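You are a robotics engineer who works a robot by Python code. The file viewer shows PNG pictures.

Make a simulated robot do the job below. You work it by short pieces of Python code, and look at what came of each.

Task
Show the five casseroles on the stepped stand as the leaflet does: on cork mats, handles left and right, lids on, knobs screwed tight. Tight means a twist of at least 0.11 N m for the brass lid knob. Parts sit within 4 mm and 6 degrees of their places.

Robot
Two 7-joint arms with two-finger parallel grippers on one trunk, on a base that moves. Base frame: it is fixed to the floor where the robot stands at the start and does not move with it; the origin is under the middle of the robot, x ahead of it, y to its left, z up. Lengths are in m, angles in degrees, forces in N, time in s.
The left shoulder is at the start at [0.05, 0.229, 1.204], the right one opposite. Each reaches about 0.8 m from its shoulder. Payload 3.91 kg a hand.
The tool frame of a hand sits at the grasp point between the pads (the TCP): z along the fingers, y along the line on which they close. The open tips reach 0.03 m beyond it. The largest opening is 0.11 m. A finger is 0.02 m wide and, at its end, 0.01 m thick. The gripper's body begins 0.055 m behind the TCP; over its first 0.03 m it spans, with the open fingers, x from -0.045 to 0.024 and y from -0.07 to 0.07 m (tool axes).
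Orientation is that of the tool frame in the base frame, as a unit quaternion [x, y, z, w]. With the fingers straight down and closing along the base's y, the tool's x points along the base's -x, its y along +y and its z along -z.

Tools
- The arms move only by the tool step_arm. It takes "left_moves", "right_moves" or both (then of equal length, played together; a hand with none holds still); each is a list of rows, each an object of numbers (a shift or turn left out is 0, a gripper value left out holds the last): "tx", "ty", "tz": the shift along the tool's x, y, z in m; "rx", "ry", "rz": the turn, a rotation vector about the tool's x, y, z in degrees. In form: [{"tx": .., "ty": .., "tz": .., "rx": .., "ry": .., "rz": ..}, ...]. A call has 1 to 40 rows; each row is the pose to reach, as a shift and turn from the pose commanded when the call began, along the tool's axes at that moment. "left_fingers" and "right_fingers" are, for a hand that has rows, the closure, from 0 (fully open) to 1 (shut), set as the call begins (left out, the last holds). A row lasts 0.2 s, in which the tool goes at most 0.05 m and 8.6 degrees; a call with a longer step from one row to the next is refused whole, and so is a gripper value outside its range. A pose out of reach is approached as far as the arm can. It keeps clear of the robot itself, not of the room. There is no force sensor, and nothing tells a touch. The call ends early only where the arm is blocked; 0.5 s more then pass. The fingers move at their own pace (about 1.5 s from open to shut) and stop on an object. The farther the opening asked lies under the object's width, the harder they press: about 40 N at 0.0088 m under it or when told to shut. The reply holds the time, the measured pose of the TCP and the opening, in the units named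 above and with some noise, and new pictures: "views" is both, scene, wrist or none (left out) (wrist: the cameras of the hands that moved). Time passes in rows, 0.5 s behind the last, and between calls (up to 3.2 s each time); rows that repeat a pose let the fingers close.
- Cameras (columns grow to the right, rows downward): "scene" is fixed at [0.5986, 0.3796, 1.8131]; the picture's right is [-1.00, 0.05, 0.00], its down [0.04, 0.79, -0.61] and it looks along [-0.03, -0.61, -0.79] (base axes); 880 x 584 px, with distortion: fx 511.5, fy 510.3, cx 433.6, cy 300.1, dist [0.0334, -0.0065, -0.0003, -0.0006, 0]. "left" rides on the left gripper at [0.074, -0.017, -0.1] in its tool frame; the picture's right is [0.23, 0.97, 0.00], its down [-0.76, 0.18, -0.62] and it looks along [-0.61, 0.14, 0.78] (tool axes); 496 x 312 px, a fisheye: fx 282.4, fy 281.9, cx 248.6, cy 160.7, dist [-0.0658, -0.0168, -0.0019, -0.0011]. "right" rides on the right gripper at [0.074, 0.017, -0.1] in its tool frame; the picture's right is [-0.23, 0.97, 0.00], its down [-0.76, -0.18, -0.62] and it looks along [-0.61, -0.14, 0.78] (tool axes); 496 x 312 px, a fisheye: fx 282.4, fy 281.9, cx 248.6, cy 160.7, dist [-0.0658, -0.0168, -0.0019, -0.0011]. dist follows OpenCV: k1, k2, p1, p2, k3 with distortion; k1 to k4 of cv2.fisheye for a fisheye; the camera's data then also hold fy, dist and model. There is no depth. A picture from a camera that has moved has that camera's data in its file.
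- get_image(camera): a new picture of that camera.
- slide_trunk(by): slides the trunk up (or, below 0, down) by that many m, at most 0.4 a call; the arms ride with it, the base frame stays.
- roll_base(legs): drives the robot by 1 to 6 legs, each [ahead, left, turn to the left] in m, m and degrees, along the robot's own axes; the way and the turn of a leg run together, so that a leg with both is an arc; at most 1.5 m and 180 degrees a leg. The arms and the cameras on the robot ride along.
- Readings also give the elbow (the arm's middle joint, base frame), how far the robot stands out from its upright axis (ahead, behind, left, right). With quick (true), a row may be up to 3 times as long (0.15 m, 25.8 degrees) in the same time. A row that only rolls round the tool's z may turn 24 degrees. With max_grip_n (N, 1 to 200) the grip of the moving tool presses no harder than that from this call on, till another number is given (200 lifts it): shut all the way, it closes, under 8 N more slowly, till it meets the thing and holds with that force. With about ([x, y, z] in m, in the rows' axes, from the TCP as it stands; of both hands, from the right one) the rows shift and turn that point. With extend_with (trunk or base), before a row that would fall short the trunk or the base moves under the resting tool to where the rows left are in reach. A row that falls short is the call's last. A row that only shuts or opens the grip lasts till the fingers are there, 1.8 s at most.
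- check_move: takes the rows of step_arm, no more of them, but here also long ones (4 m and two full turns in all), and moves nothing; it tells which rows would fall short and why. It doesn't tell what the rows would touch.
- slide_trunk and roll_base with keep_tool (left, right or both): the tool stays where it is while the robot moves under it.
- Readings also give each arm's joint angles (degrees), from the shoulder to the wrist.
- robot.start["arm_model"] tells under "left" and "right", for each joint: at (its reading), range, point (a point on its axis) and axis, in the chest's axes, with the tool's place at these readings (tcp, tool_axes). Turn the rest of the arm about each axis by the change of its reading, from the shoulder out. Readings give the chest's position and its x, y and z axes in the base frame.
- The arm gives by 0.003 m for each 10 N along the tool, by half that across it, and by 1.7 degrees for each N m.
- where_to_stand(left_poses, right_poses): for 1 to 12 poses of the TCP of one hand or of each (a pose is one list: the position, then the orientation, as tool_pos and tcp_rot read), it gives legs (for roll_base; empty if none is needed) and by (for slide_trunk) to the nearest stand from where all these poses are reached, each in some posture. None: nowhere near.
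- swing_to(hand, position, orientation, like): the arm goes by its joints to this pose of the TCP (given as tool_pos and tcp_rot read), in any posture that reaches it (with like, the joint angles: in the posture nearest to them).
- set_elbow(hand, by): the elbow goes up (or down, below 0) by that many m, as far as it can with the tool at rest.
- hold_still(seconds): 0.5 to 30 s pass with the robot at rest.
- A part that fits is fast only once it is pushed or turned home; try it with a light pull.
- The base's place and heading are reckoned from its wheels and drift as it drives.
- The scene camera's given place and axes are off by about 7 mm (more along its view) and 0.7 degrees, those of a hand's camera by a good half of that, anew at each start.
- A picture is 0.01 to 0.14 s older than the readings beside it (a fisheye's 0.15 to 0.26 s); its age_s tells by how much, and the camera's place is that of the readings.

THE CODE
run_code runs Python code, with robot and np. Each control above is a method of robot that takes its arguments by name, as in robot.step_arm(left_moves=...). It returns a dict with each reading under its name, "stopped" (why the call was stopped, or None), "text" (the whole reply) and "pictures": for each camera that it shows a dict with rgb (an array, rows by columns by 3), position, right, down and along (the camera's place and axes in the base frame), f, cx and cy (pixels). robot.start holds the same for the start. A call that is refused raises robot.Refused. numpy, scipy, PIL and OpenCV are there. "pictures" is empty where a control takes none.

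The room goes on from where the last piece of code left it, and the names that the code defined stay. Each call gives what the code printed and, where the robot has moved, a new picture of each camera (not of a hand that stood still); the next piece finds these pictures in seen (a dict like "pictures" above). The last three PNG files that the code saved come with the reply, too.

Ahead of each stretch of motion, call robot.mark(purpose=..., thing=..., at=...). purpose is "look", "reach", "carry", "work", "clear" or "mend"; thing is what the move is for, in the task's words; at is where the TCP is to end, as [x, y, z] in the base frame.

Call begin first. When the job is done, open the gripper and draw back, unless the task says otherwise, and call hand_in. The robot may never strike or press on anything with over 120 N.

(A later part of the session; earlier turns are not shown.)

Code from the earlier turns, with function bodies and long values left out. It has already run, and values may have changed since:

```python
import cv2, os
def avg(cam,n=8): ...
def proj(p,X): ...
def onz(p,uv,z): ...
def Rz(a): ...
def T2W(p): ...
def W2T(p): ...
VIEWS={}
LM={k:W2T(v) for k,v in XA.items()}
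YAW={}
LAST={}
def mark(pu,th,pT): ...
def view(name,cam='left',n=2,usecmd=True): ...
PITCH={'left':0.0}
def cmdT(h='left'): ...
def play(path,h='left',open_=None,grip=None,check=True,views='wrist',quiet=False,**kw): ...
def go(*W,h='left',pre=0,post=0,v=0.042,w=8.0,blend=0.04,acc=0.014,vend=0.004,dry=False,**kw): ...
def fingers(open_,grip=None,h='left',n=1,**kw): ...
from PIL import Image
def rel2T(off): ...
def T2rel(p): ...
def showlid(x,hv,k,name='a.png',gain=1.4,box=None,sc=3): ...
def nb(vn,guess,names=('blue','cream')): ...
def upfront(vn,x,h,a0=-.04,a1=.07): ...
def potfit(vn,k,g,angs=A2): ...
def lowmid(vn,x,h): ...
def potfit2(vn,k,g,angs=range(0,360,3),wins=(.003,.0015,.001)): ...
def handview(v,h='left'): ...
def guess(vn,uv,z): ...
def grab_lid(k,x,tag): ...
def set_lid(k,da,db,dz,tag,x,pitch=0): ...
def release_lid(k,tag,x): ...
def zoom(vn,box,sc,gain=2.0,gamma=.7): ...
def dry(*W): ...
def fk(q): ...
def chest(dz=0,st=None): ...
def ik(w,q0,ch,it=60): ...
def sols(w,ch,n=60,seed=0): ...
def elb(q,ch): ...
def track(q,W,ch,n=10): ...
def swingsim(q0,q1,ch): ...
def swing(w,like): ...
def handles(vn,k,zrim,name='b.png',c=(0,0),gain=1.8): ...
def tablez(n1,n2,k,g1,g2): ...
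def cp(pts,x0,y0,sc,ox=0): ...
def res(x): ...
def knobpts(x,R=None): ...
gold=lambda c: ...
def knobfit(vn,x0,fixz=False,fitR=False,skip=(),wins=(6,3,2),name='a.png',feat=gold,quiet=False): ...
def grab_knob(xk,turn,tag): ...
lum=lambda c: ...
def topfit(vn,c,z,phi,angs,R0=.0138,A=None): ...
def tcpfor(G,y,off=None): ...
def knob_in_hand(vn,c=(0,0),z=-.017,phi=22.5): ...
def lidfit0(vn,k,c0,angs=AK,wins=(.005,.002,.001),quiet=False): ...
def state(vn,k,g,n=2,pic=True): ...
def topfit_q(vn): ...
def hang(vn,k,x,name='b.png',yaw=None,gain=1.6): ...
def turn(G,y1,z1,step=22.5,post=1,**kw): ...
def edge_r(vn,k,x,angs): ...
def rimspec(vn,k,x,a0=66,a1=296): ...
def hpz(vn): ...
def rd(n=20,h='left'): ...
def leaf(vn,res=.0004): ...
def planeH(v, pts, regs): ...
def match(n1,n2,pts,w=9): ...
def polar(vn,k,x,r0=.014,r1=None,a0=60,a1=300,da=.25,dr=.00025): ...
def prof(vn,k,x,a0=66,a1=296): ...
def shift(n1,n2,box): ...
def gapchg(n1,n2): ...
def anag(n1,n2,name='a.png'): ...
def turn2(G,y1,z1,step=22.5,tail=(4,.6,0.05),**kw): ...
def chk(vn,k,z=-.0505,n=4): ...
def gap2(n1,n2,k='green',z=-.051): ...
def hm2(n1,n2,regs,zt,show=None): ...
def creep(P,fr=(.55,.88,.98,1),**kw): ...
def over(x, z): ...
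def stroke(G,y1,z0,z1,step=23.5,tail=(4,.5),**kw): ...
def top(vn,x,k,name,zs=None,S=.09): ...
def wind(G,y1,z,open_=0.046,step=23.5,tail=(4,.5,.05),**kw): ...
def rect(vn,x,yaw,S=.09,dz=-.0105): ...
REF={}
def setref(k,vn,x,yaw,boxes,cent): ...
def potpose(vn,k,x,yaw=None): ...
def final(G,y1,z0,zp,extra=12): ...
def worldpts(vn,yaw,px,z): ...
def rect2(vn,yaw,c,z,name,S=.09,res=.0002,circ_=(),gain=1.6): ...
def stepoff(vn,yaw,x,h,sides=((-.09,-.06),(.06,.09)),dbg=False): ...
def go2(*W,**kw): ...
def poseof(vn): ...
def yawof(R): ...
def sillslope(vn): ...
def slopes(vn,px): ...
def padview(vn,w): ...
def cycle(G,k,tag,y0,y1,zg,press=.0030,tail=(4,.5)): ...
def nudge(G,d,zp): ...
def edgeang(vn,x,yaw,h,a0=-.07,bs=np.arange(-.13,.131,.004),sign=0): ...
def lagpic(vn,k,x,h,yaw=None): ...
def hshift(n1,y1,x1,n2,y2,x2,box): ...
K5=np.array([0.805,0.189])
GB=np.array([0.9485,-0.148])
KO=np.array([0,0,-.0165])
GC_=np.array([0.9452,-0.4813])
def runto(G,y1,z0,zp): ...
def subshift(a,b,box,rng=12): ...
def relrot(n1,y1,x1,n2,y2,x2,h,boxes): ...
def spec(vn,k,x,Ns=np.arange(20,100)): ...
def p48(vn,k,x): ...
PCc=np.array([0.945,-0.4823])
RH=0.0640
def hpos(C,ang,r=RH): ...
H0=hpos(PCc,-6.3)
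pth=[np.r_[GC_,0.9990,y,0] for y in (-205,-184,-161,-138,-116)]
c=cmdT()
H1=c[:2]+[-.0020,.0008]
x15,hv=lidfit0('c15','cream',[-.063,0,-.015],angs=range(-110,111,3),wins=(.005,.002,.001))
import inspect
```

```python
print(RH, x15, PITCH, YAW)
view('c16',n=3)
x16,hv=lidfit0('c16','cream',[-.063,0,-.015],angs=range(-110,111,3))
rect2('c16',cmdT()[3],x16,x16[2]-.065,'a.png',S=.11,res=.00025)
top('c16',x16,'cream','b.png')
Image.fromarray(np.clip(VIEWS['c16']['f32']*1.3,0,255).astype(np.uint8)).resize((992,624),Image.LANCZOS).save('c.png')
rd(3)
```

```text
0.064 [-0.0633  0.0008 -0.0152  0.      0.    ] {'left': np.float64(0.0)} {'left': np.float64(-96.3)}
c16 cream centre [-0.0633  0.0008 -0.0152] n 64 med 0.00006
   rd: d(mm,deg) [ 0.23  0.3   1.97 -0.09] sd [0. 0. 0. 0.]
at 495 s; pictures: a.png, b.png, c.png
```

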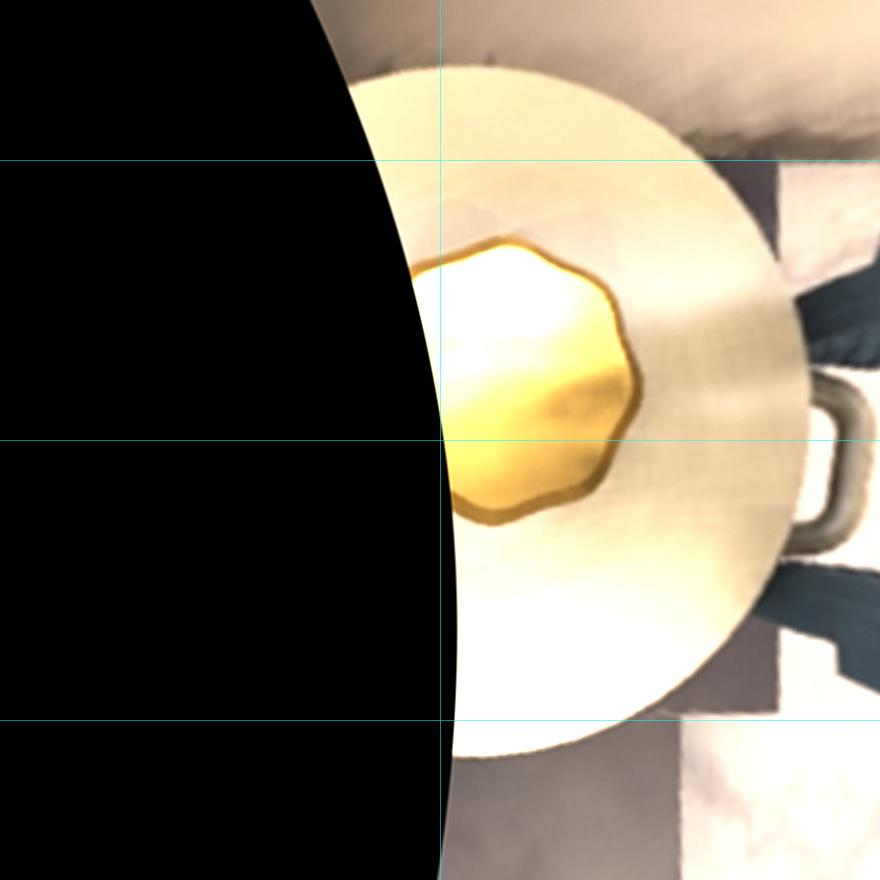

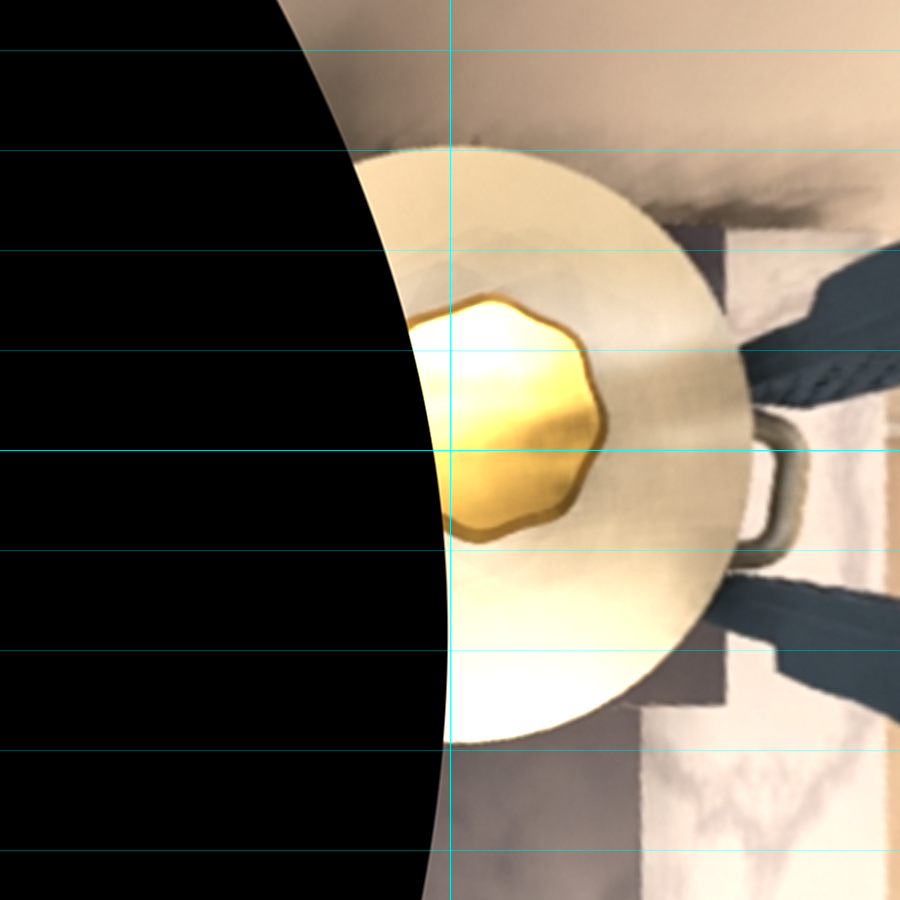

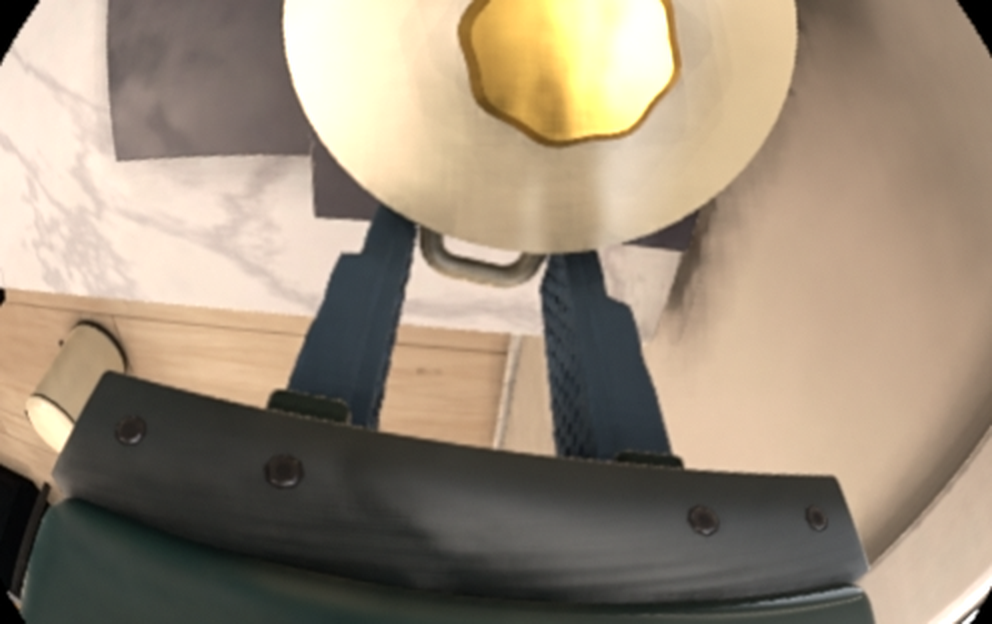

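```python
c=cmdT(); C0=c[:2]+(Rz(np.radians(c[3]))@np.r_[x16[:2],0])[:2]; C1=C0+[.0010,-.0017]; print(C0,C1)
pth=[]
for f in (.15,.4,.7,.92,.99,1):
    y=c[3]+6.6*f; C=C0+(C1-C0)*f; pth.append(np.r_[C-(Rz(np.radians(y))@np.r_[x16[:2],0])[:2],c[2],y,0])
mark('mend','cream casserole',pth[-1])
play(np.array(pth))
view('c17',n=3)
x17,hv=lidfit0('c17','cream',[-.063,0,-.015],angs=range(-110,111,3))
rect2('c17',cmdT()[3],x17,x17[2]-.065,'a.png',S=.11,res=.00025)
top('c17',x17,'cream','b.png'); rd(1)
```

```text
[ 0.9437 -0.4823] [ 0.9447 -0.484 ]
t 497.1 stop None | meas [ 0.9439 -0.545   0.9659] yaw -89.47 tilt [-0.1   0.06] | cmd [  0.9442  -0.5473   0.9635 -89.7   ] | d(mm) [-0.4  2.3  2.4] | w 0.034 
   q [84.3, 9.7, -71.3, 22.0, 71.5, -91.4, -49.7] elbow [ 0.7032 -0.3656  1.1548] chest z 1.1794
c17 cream centre [-0.0642  0.0019 -0.0154] n 64 med 0.00004
   rd: d(mm,deg) [0.47 1.19 3.53 0.28] sd [0. 0. 0. 0.]
at 497 s; pictures: scene, left, a.png, b.png
```

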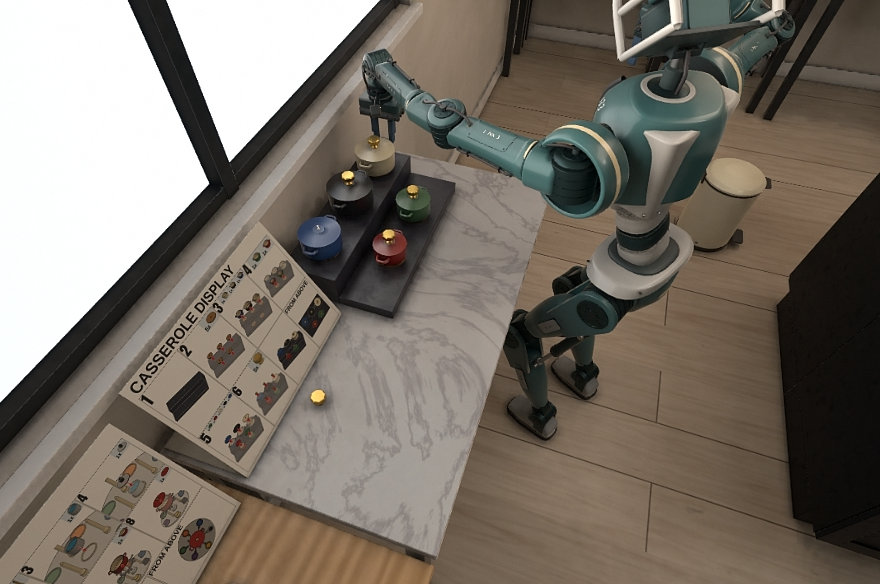

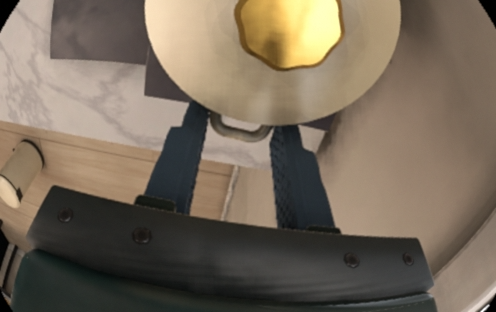

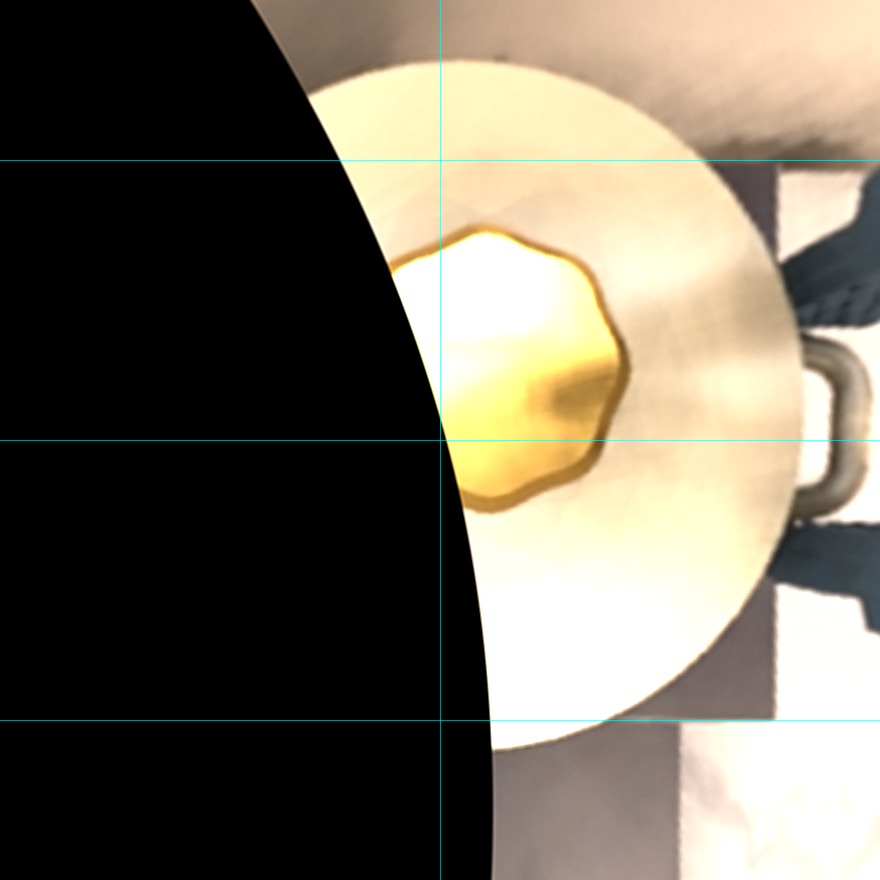

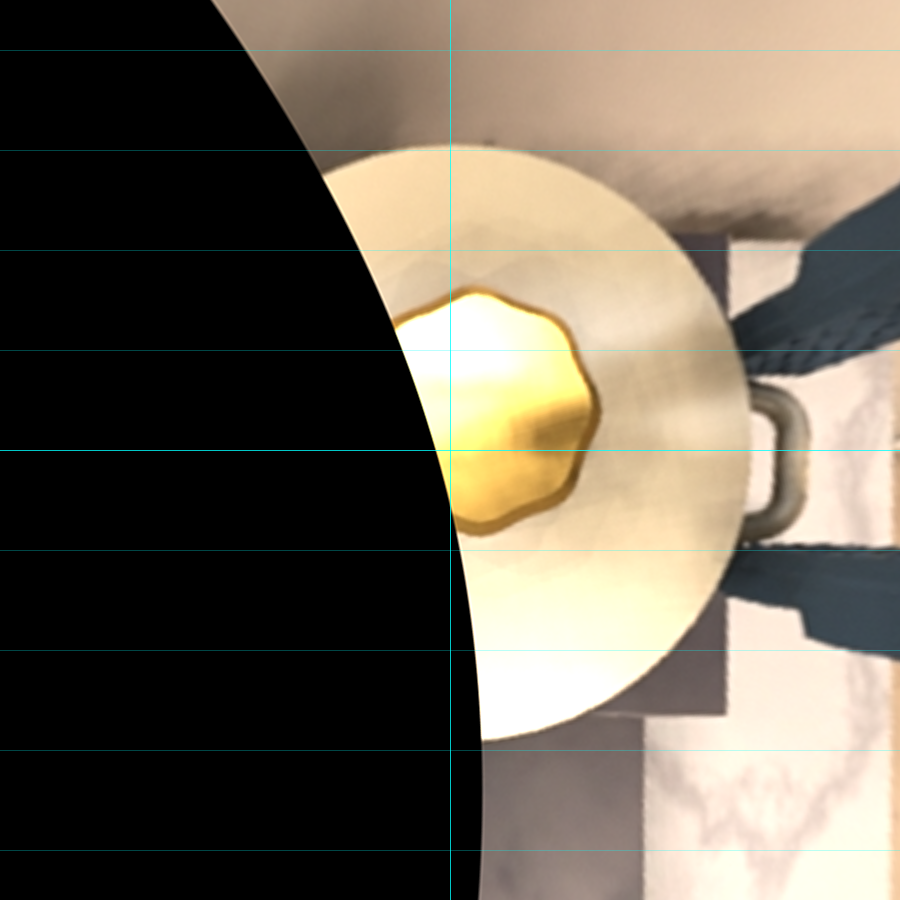

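```python
am=robot.start['arm_model']['left']
print([ (j.get('range')) for j in am['joints']] if 'joints' in am else am)
print(K5,GB,KO)
print([k for k in VIEWS.keys()][-80:])
s=avg('scene',8); im=Image.fromarray(np.clip(s['f32'],0,255).astype(np.uint8)).crop((298,377,338,417)).resize((800,800),Image.BICUBIC); im.save('a.png')
```

```text
{'at': [109.95, 7.37, -79.23, 95.23, 111.3, -100.77, 91.78], 'range': [[-66.0, 170.0], [-23.0, 147.0], [-147.0, 147.0], [2.0, 144.0], [-164.0, 164.0], [-115.0, 115.0], [-172.0, 172.0]], 'point': [[0.05, 0.1646, 0.0], [0.05, 0.229, 0.0], [0.1367, 0.2409, 0.0315], [0.3401, 0.2493, 0.1093], [0.3558, 0.1558, 0.1343], [0.3496, -0.0445, 0.1725], [0.3496, -0.0445, 0.1175]], 'axis': [[0.0, -1.0, 0.0], [-0.3411, 0.0, 0.94], [-0.9322, -0.1283, -0.3383], [0.3577, -0.1853, -0.9153], [0.0305, 0.9819, -0.1869], [-0.9995, 0.031, 0.0], [0.0, 0.0, 1.0]], 'slides': [False, False, False, False, False, False, False], 'tcp': [0.3496, -0.0445, -0.0175], 'tool_axes': [[-1.0, 0.0, 0.0], [0.0, 1.0, 0.0], [0.0, 0.0, -1.0]]}
[0.805 0.189] [ 0.9485 -0.148 ] [ 0.      0.     -0.0165]
['g14', 'g15', 'g16', 'g17', 'g18', 'g19', 'g20', 'g21', 'g22', 'g23', 'g24', 'g25', 'g26', 'g27', 'g28', 'g29', 'g30', 'g31', 'g32', 'k2a', 'k2b', 'r1', 'r2', 'r3', 'r4', 'r5', 'r6', 'r7', 'r8', 'r9', 'r10', 'r11', 'r12', 'r13', 'r14', 'r15', 'r16', 'r17', 'r18', 'r19', 'k1a', 'k1b', 'sQ', 'b1', 'b2', 'b3', 'b4', 'b5a', 'b5', 'b6a', 'b6', 'b7a', 'b7', 'b8', 'b9', 'b10', 'b11', 'k4a', 'k4b', 'k4c', 'c1', 'c2', 'c3', 'c4', 'c5a', 'c5', 'c6a', 'c6', 'c7a', 'c7', 'c8', 'c9', 'c10', 'c11', 'c12', 'c13', 'c14', 'c15', 'c16', 'c17']
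at 497 s; pictures: a.png
```

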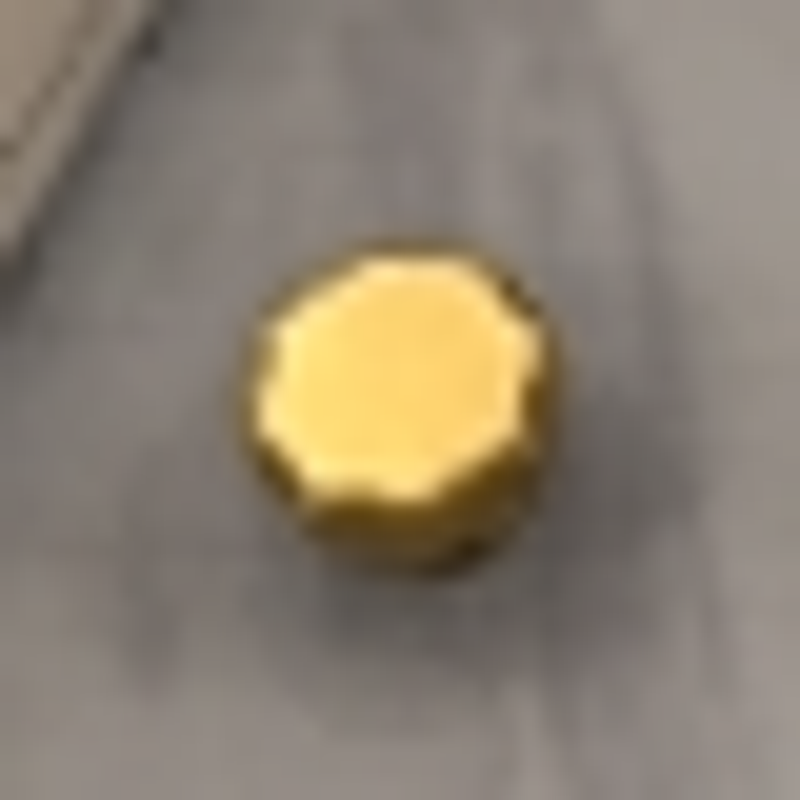

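```python
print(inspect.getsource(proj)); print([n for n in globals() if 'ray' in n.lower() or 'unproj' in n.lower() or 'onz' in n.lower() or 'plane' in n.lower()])
c=cmdT(); P=np.array([.935,-.475,1.055,-80])
mark('clear','cream casserole',P)
go(np.r_[c[:2],1.04,c[3]],P,pre=2,v=.035,blend=.03,open_=.056,post=1)
view('c18',n=3); x18,hv=lidfit0('c18','cream',[0,0,-.107])
top('c18',x18,'cream','b.png')
```

```text
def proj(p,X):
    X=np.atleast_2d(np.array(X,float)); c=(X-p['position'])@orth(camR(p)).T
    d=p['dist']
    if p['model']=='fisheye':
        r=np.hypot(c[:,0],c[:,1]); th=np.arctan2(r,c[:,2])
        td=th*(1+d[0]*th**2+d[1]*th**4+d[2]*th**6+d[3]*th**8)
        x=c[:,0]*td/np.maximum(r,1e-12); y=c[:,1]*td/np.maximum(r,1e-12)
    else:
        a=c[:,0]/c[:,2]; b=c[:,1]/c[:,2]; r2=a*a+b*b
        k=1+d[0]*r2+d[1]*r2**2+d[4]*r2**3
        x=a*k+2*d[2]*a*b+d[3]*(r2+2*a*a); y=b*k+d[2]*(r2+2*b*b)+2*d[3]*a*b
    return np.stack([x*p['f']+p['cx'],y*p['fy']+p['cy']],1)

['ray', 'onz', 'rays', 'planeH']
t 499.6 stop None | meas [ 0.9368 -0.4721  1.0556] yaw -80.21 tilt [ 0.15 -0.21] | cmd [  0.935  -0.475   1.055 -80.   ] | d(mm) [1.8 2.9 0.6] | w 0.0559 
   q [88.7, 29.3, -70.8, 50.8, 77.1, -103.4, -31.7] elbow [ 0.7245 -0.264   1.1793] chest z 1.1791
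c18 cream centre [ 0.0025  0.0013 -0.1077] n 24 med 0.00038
at 500 s; pictures: scene, left, b.png
```

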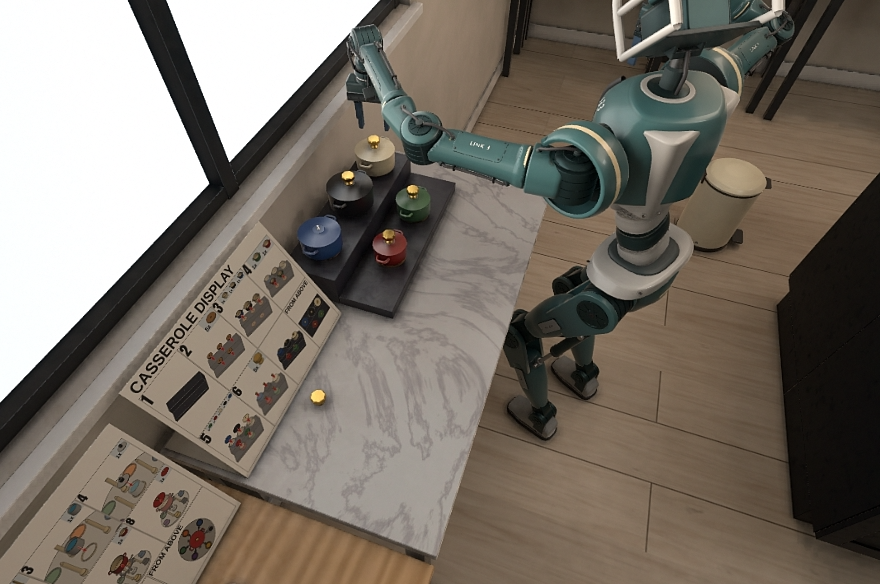

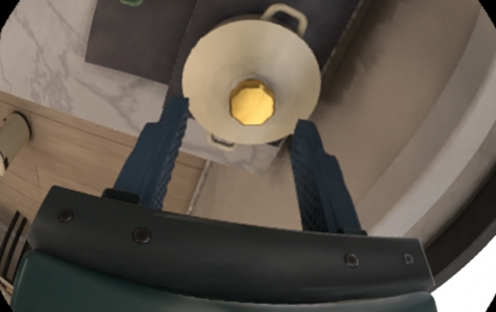

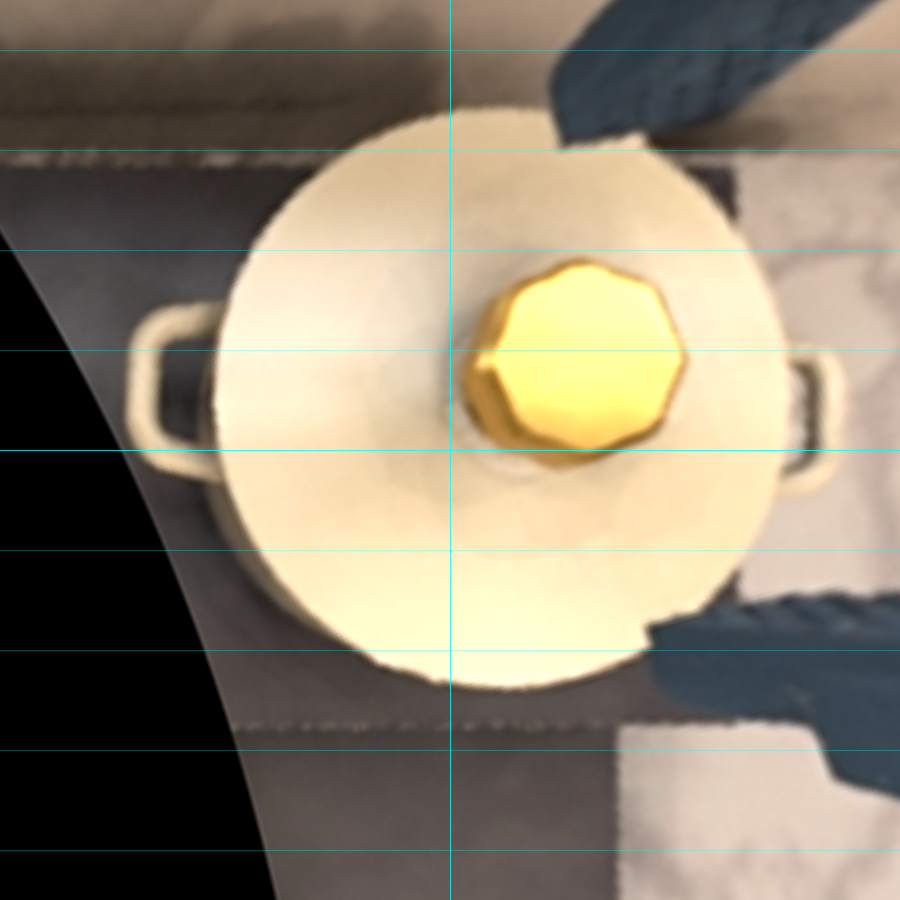

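```python
g=Rz(np.radians(80))@np.array([.0102,-.0082,0]); 
x18,hv=lidfit0('c18','cream',[g[0],g[1],-.107],wins=(.005,.003,.001))
top('c18',x18,'cream','b.png')
rect2('c18',cmdT()[3],x18,x18[2]-.065,'a.png',S=.11,res=.00025)
print([k for k in VIEWS if VIEWS[k].get('cam')=='scene'])
```

```text
c18 cream centre [ 0.0096  0.0086 -0.1055] n 73 med 0.00014
['S0', 'Sx', 'Sm', 'sK', 'sL', 'sM', 'sN', 'sO', 'sP', 'sQ']
at 500 s; pictures: b.png, a.png
```

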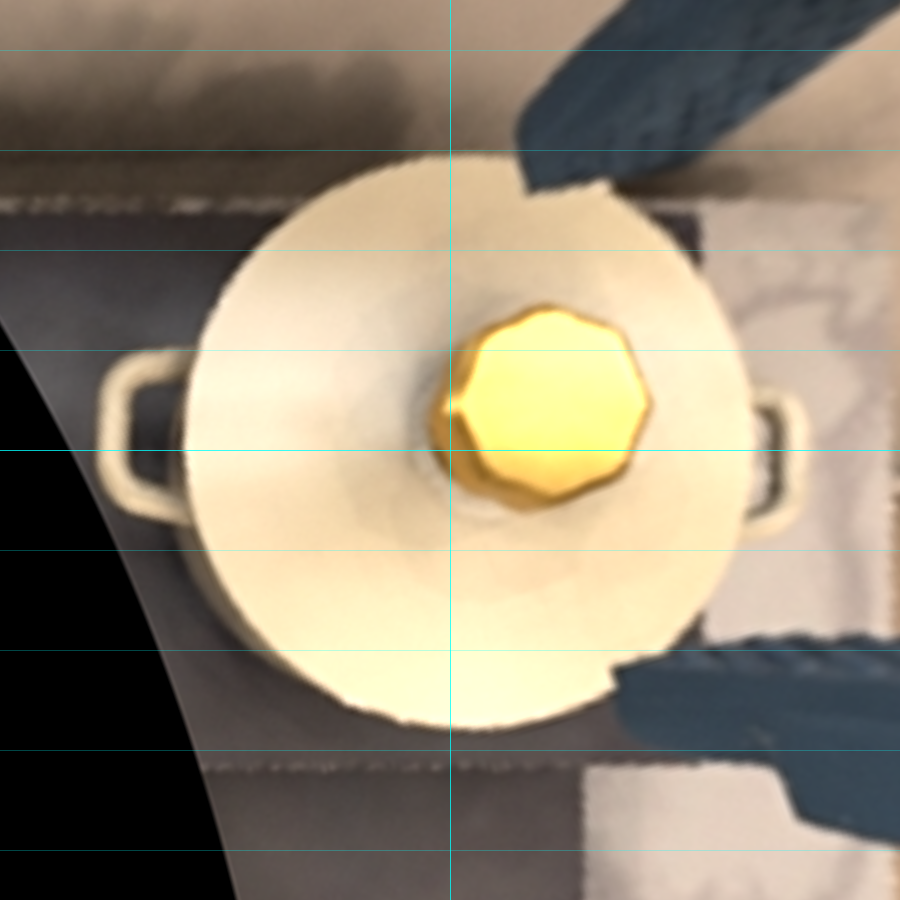

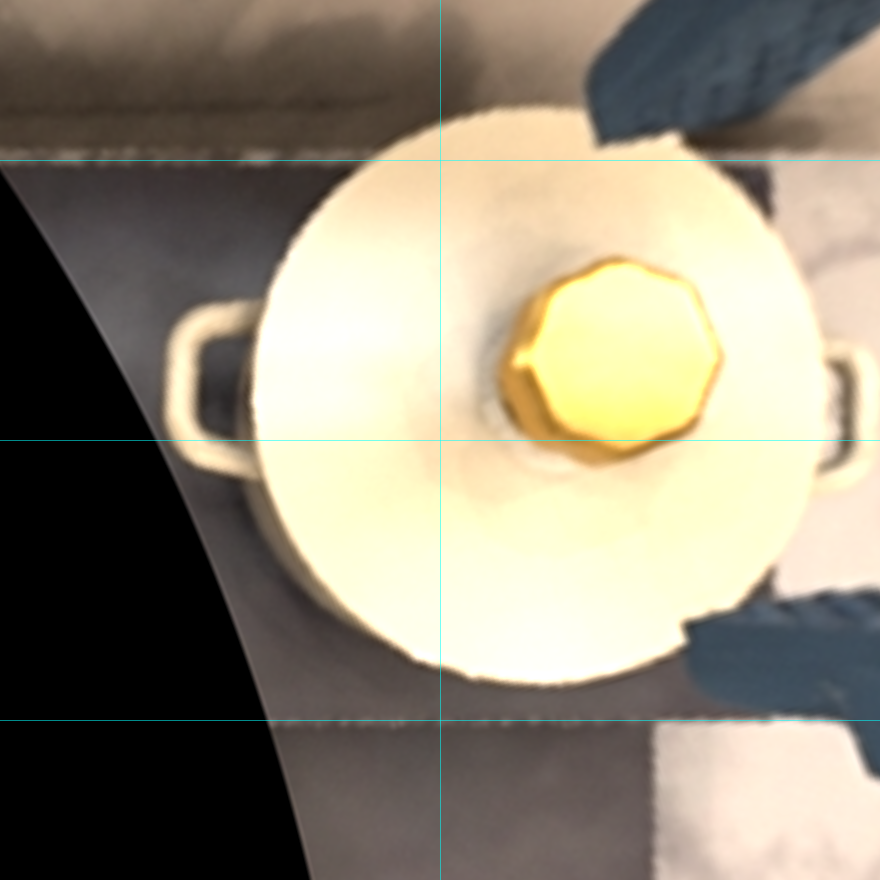

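```python
s=avg('scene',6)
cs=np.array([(540,350),(470,260),(370,260),(275,330),(255,410),(315,500),(410,505),(520,430)])/20+[298,377]-.5
zw=T2W(np.array([[.805,.189,.8192]]))[0,2]
Pw=onz(VIEWS['sQ'],cs,zw); Pt=np.array([W2T(p) for p in Pw]); d=Pt[:,:2]-Pt[:,:2].mean(0); an=np.degrees(np.arctan2(d[:,1],d[:,0])); print(Pt.mean(0),np.round(an%45,1),np.round(np.hypot(*d.T),4))
print(np.degrees(np.angle(np.exp(1j*np.radians(an)*8).mean()))/8)
```

```text
[0.8115 0.1801 0.8192] [32.1 40.7 36.9 40.3 32.6 39.3 33.1 41.3] [0.0154 0.0155 0.015  0.0148 0.0147 0.0154 0.015  0.0153]
-7.930046920327818
at 500 s; pictures: none, as the robot has not moved
```

```python
P=np.array([.805,.187,.875,14.5]); mark('reach','brass lid knob',P)
W=[np.array([.86,-.2,1.055,-40]),np.array([.79,.06,1.0,-5]),np.array([.80,.18,.93,12]),P]
pth=go2(*W,dry=True,blend=.08); print(np.round(pth[:,:4],3))
```

```text
24 every row is in reach
[[  0.932  -0.463   1.055 -78.219]
 [  0.925  -0.438   1.055 -74.658]
 [  0.915  -0.402   1.055 -69.315]
 [  0.904  -0.362   1.055 -63.562]
 [  0.893  -0.322   1.055 -57.809]
 [  0.883  -0.283   1.055 -52.056]
 [  0.872  -0.243   1.055 -46.319]
 [  0.861  -0.204   1.052 -40.71 ]
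 [  0.85   -0.165   1.047 -35.269]
 [  0.84   -0.126   1.039 -29.999]
 [  0.83   -0.087   1.031 -24.777]
 [  0.819  -0.048   1.023 -19.556]
 [  0.809  -0.009   1.015 -14.334]
 [  0.8     0.029   1.005  -9.087]
 [  0.795   0.068   0.991  -3.829]
 [  0.794   0.105   0.974   1.333]
 [  0.797   0.14    0.953   6.331]
 [  0.8     0.171   0.927  11.021]
 [  0.803   0.184   0.9    13.435]
 [  0.805   0.186   0.883  14.268]
 [  0.805   0.187   0.878  14.5  ]
 [  0.805   0.187   0.876  14.5  ]
 [  0.805   0.187   0.875  14.5  ]
 [  0.805   0.187   0.875  14.5  ]]
at 500 s; pictures: scene
```

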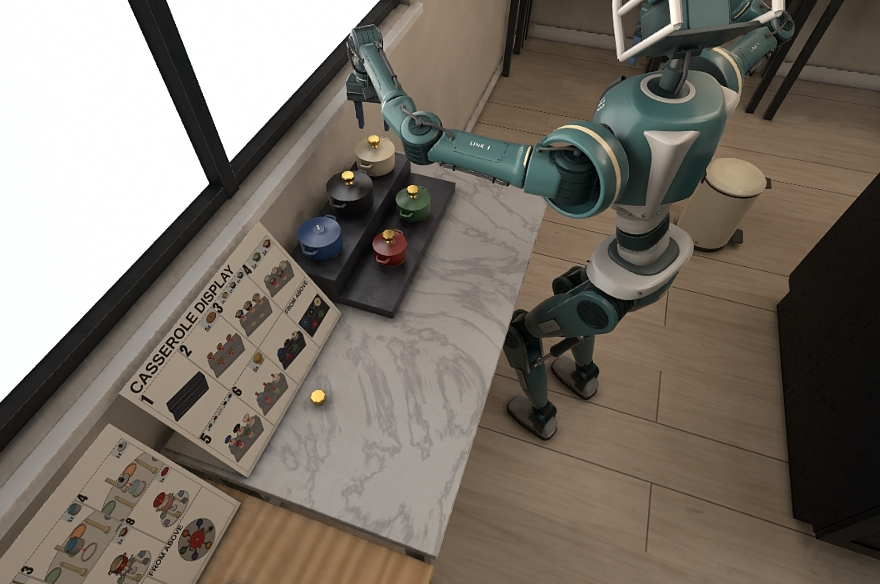

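```python
play(pth)
view('k5a',n=4); xk,_=knobfit('k5a',[0,0,-.055,22.5],wins=(12,6,3,2))
```

```text
t 504.7 stop None | meas [0.8052 0.1897 0.8787] yaw 14.33 tilt [ 0.04 -0.11] | cmd [ 0.805  0.187  0.875 14.5  ] | d(mm) [0.2 2.7 3.7] | w 0.0559 
   q [63.4, 89.0, -104.7, 31.9, 126.7, -69.2, -21.0] elbow [0.5843 0.0152 1.1642] chest z 1.1792
k5a knob top [ 0.0009  0.0006 -0.0555] corner dir 22.5 R 0.0163 med px 0.19
at 505 s; pictures: scene, left, a.png
```

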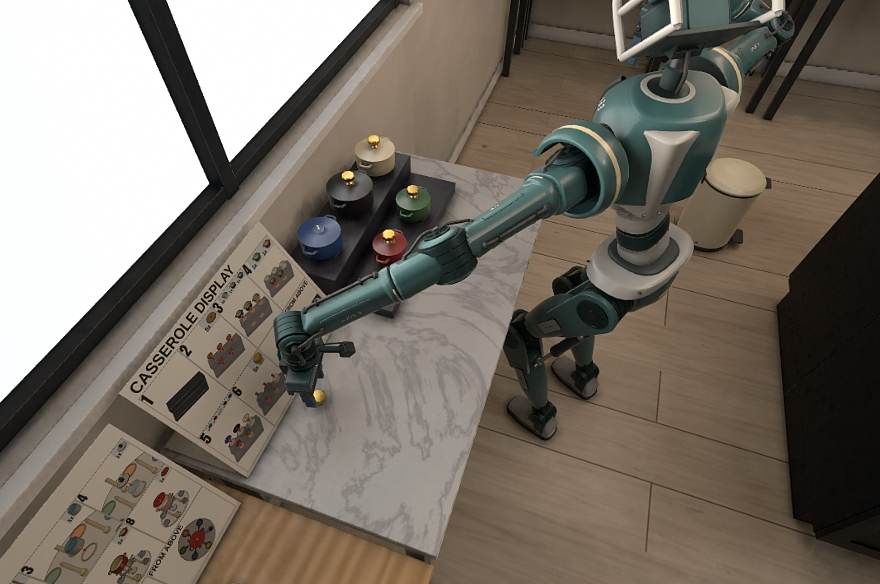

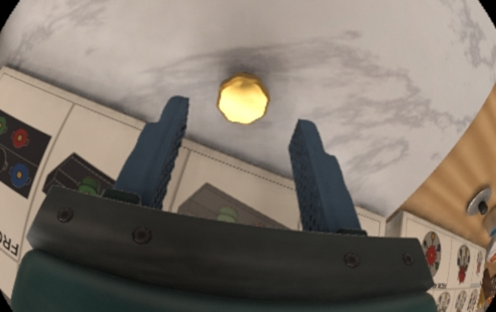

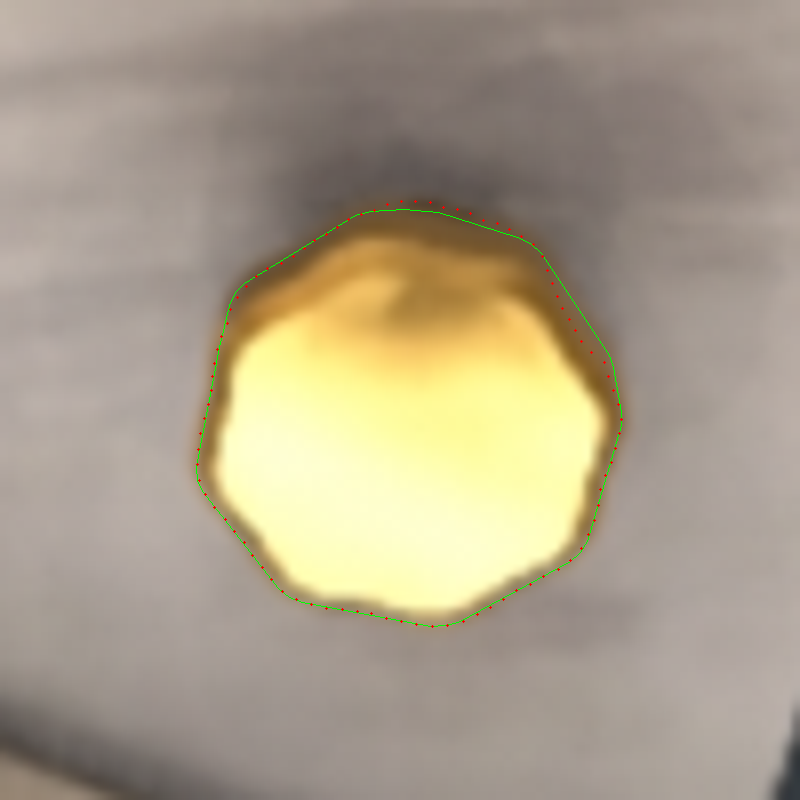

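```python
xg=grab_knob(xk,0,'k5b'); kk=knob_in_hand('k5b',xg[:2]); print(kk)
```

```text
t 505.8 stop None | meas [0.8048 0.1898 0.8366] yaw 14.33 tilt [ 0.04 -0.11] | cmd [ 0.8057  0.1878  0.8365 14.5   ] | d(mm) [-0.9  2.   0.1] | w 0.0559 
   q [49.3, 80.1, -107.5, 19.6, 145.0, -67.3, -28.4] elbow [ 0.6032 -0.009   1.1283] chest z 1.1792
t 506.6 stop None | meas [0.805  0.1896 0.8364] yaw 14.33 tilt [ 0.04 -0.11] | cmd [ 0.8057  0.1878  0.8365 14.5   ] | d(mm) [-0.7  1.8 -0.1] | w 0.0308 
   q [49.2, 80.1, -107.4, 19.5, 145.1, -67.3, -28.4] elbow [ 0.6032 -0.009   1.1283] chest z 1.1792
k5b knob top [-0.0017 -0.0001 -0.0126] corner dir -20.7 R 0.0163 med px 0.20
k5b c [0.0008 0.0004] R0 0.01442 A 0.00042 phi 21.6 med 0.00008
  knob [-0.0013  0.     -0.0138]
[-0.0013  0.     -0.0138 21.6456]
at 507 s; pictures: scene, left, a.png
```

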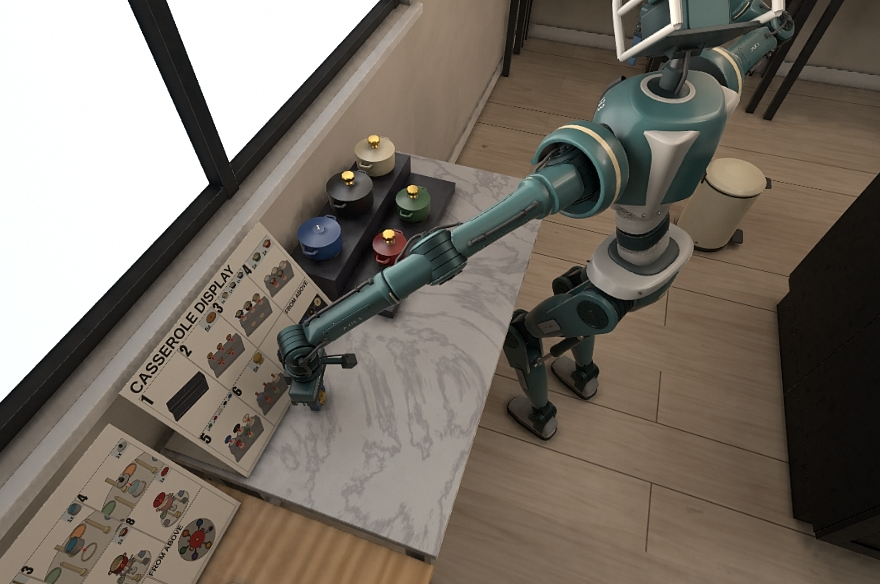

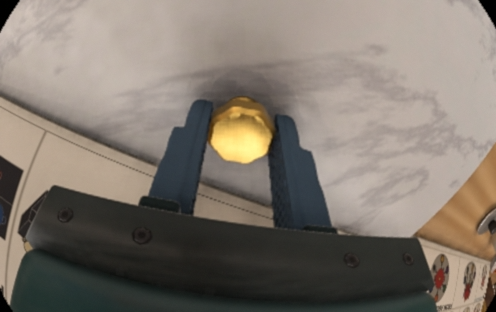

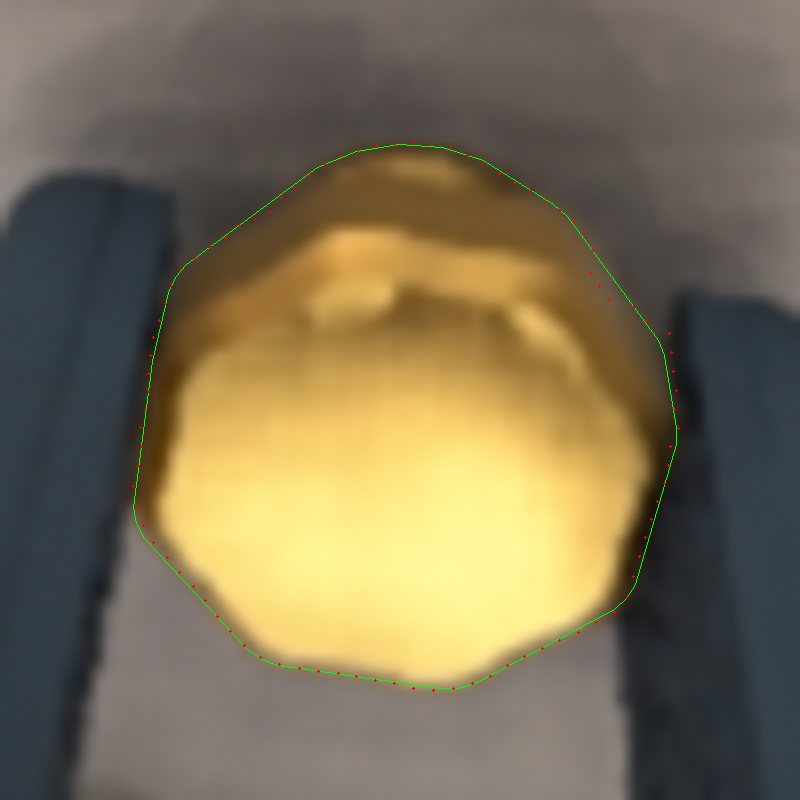

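```python
KO=np.array([-.0013,0,-.0138]); c=cmdT(); y0=140.
P=np.r_[tcpfor(GB+[0,-.002],y0,KO-[.0012,0,0]),1.012,y0]; print(P); mark('carry','brass lid knob',P)
W=[np.array([c[0]-.003,c[1]-.005,.90,c[3]+5]),np.array([.80,.04,1.02,55]),np.array([.90,-.13,1.045,115]),np.r_[P[:2],1.035,y0-3],P]
pth=go2(*W,dry=True,blend=.06); print(np.round(pth[:,:4],3))
q=np.array(LAST['r']['left_joint angles'])
```

```text
[  0.9466  -0.1484   1.012  140.    ]
23 every row is in reach
[[  0.805   0.187   0.849  15.484]
 [  0.804   0.185   0.874  17.5  ]
 [  0.803   0.169   0.908  22.663]
 [  0.802   0.14    0.936  30.127]
 [  0.801   0.109   0.962  37.839]
 [  0.801   0.078   0.988  45.552]
 [  0.803   0.049   1.01   53.271]
 [  0.811   0.023   1.022  60.992]
 [  0.823   0.001   1.026  68.712]
 [  0.836  -0.021   1.029  76.433]
 [  0.849  -0.043   1.032  84.154]
 [  0.861  -0.064   1.035  91.874]
 [  0.874  -0.086   1.039  99.595]
 [  0.887  -0.108   1.042 107.316]
 [  0.901  -0.125   1.043 115.037]
 [  0.917  -0.136   1.041 122.757]
 [  0.933  -0.143   1.038 130.478]
 [  0.944  -0.147   1.032 136.177]
 [  0.947  -0.148   1.02  139.276]
 [  0.947  -0.148   1.015 140.   ]
 [  0.947  -0.148   1.013 140.   ]
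 [  0.947  -0.148   1.012 140.   ]
 [  0.947  -0.148   1.012 140.   ]]
at 507 s; pictures: scene
```

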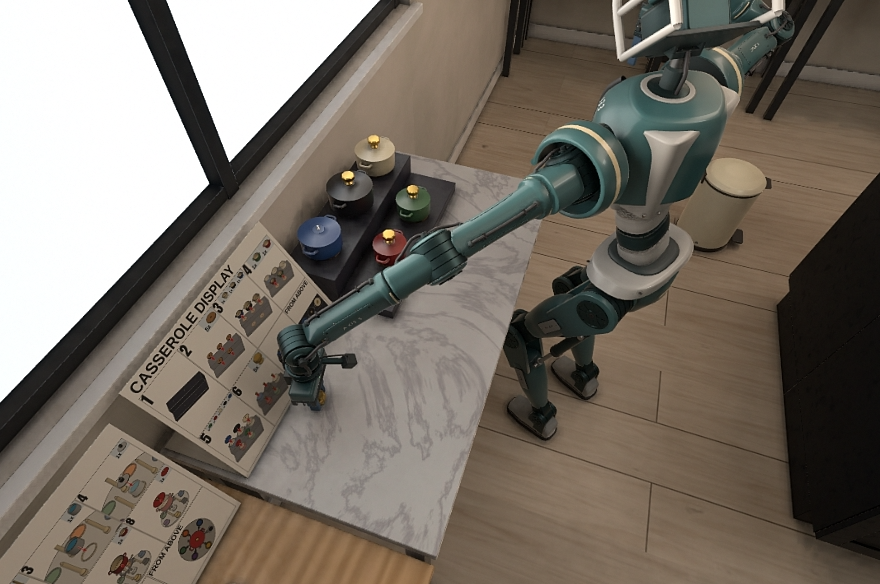

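```python
play(pth)
x=state('u1','blue',[0,0,-.067],n=4); print(x)
```

```text
t 511.3 stop None | meas [ 0.9463 -0.1471  1.0142] yaw 139.93 tilt [-0.23  0.03] | cmd [  0.9466  -0.1484   1.012  140.    ] | d(mm) [-0.3  1.3  2.2] | w 0.0308 
   q [76.2, 69.1, -63.7, 63.0, 79.5, -99.7, 160.5] elbow [ 0.6632 -0.06    1.1592] chest z 1.1798
u1 yaw 140 lid [ -0.9  -0.2 -67.5] knob [ -1.1  -0.2 -12.6] phi 24.9 | knob top above lid edge 54.9
[-0.0009 -0.0002 -0.0675  0.      0.    ]
at 511 s; pictures: scene, left, a.png
```

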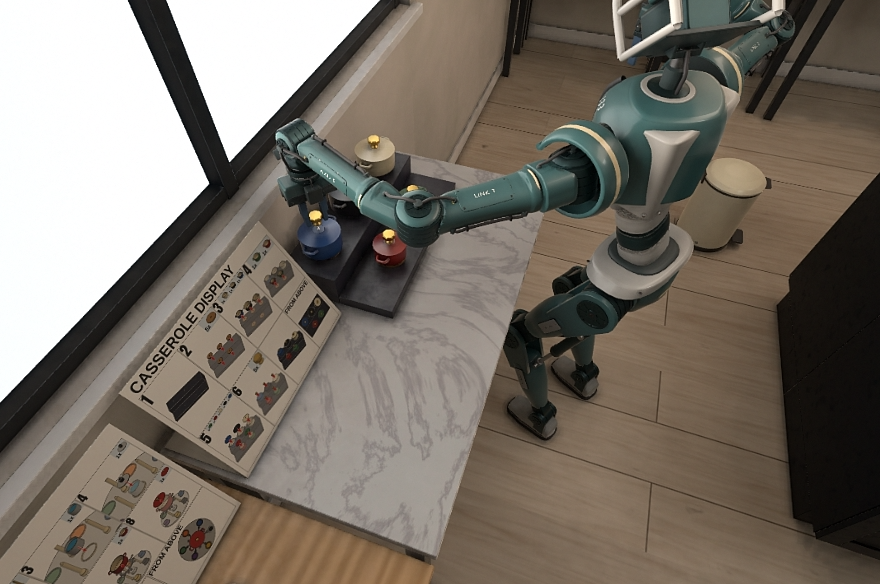

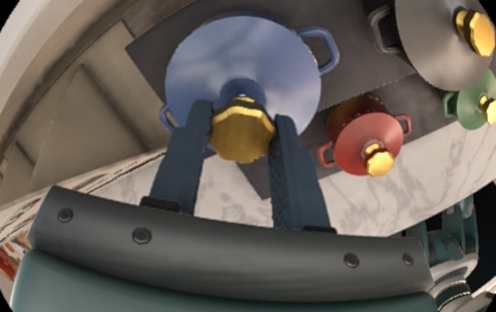

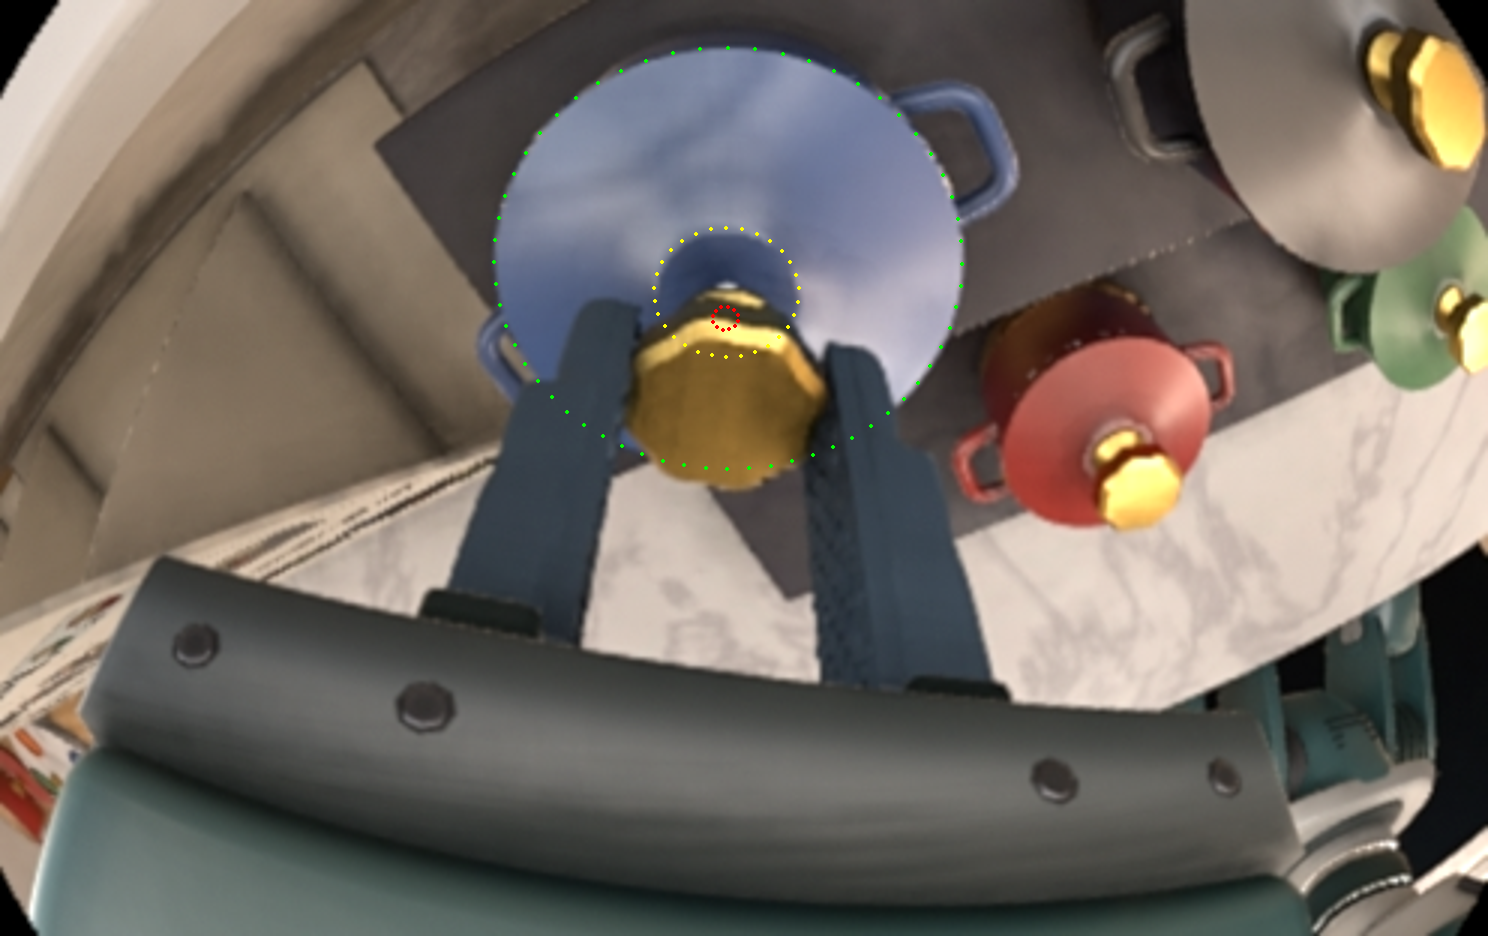

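```python
xu1=x.copy(); top('u1',x,'blue','b.png'); rect2('u1',140,x,x[2]-.061,'a.png',S=.11,res=.00025)
print({k:(v['boxes'],v['cent']) for k,v in REF.items()})
```

```text
{'red': ([(140, 372, 196, 525), (668, 372, 760, 568)], array([[170., 442.],
       [730., 470.]])), 'black': ([(66, 375, 128, 545), (770, 355, 838, 535)], array([[ 90., 452.],
       [814., 444.]])), 'cream': ([(84, 355, 150, 545), (748, 345, 818, 535)], array([[110., 449.],
       [791., 440.]]))}
at 511 s; pictures: b.png, a.png
```

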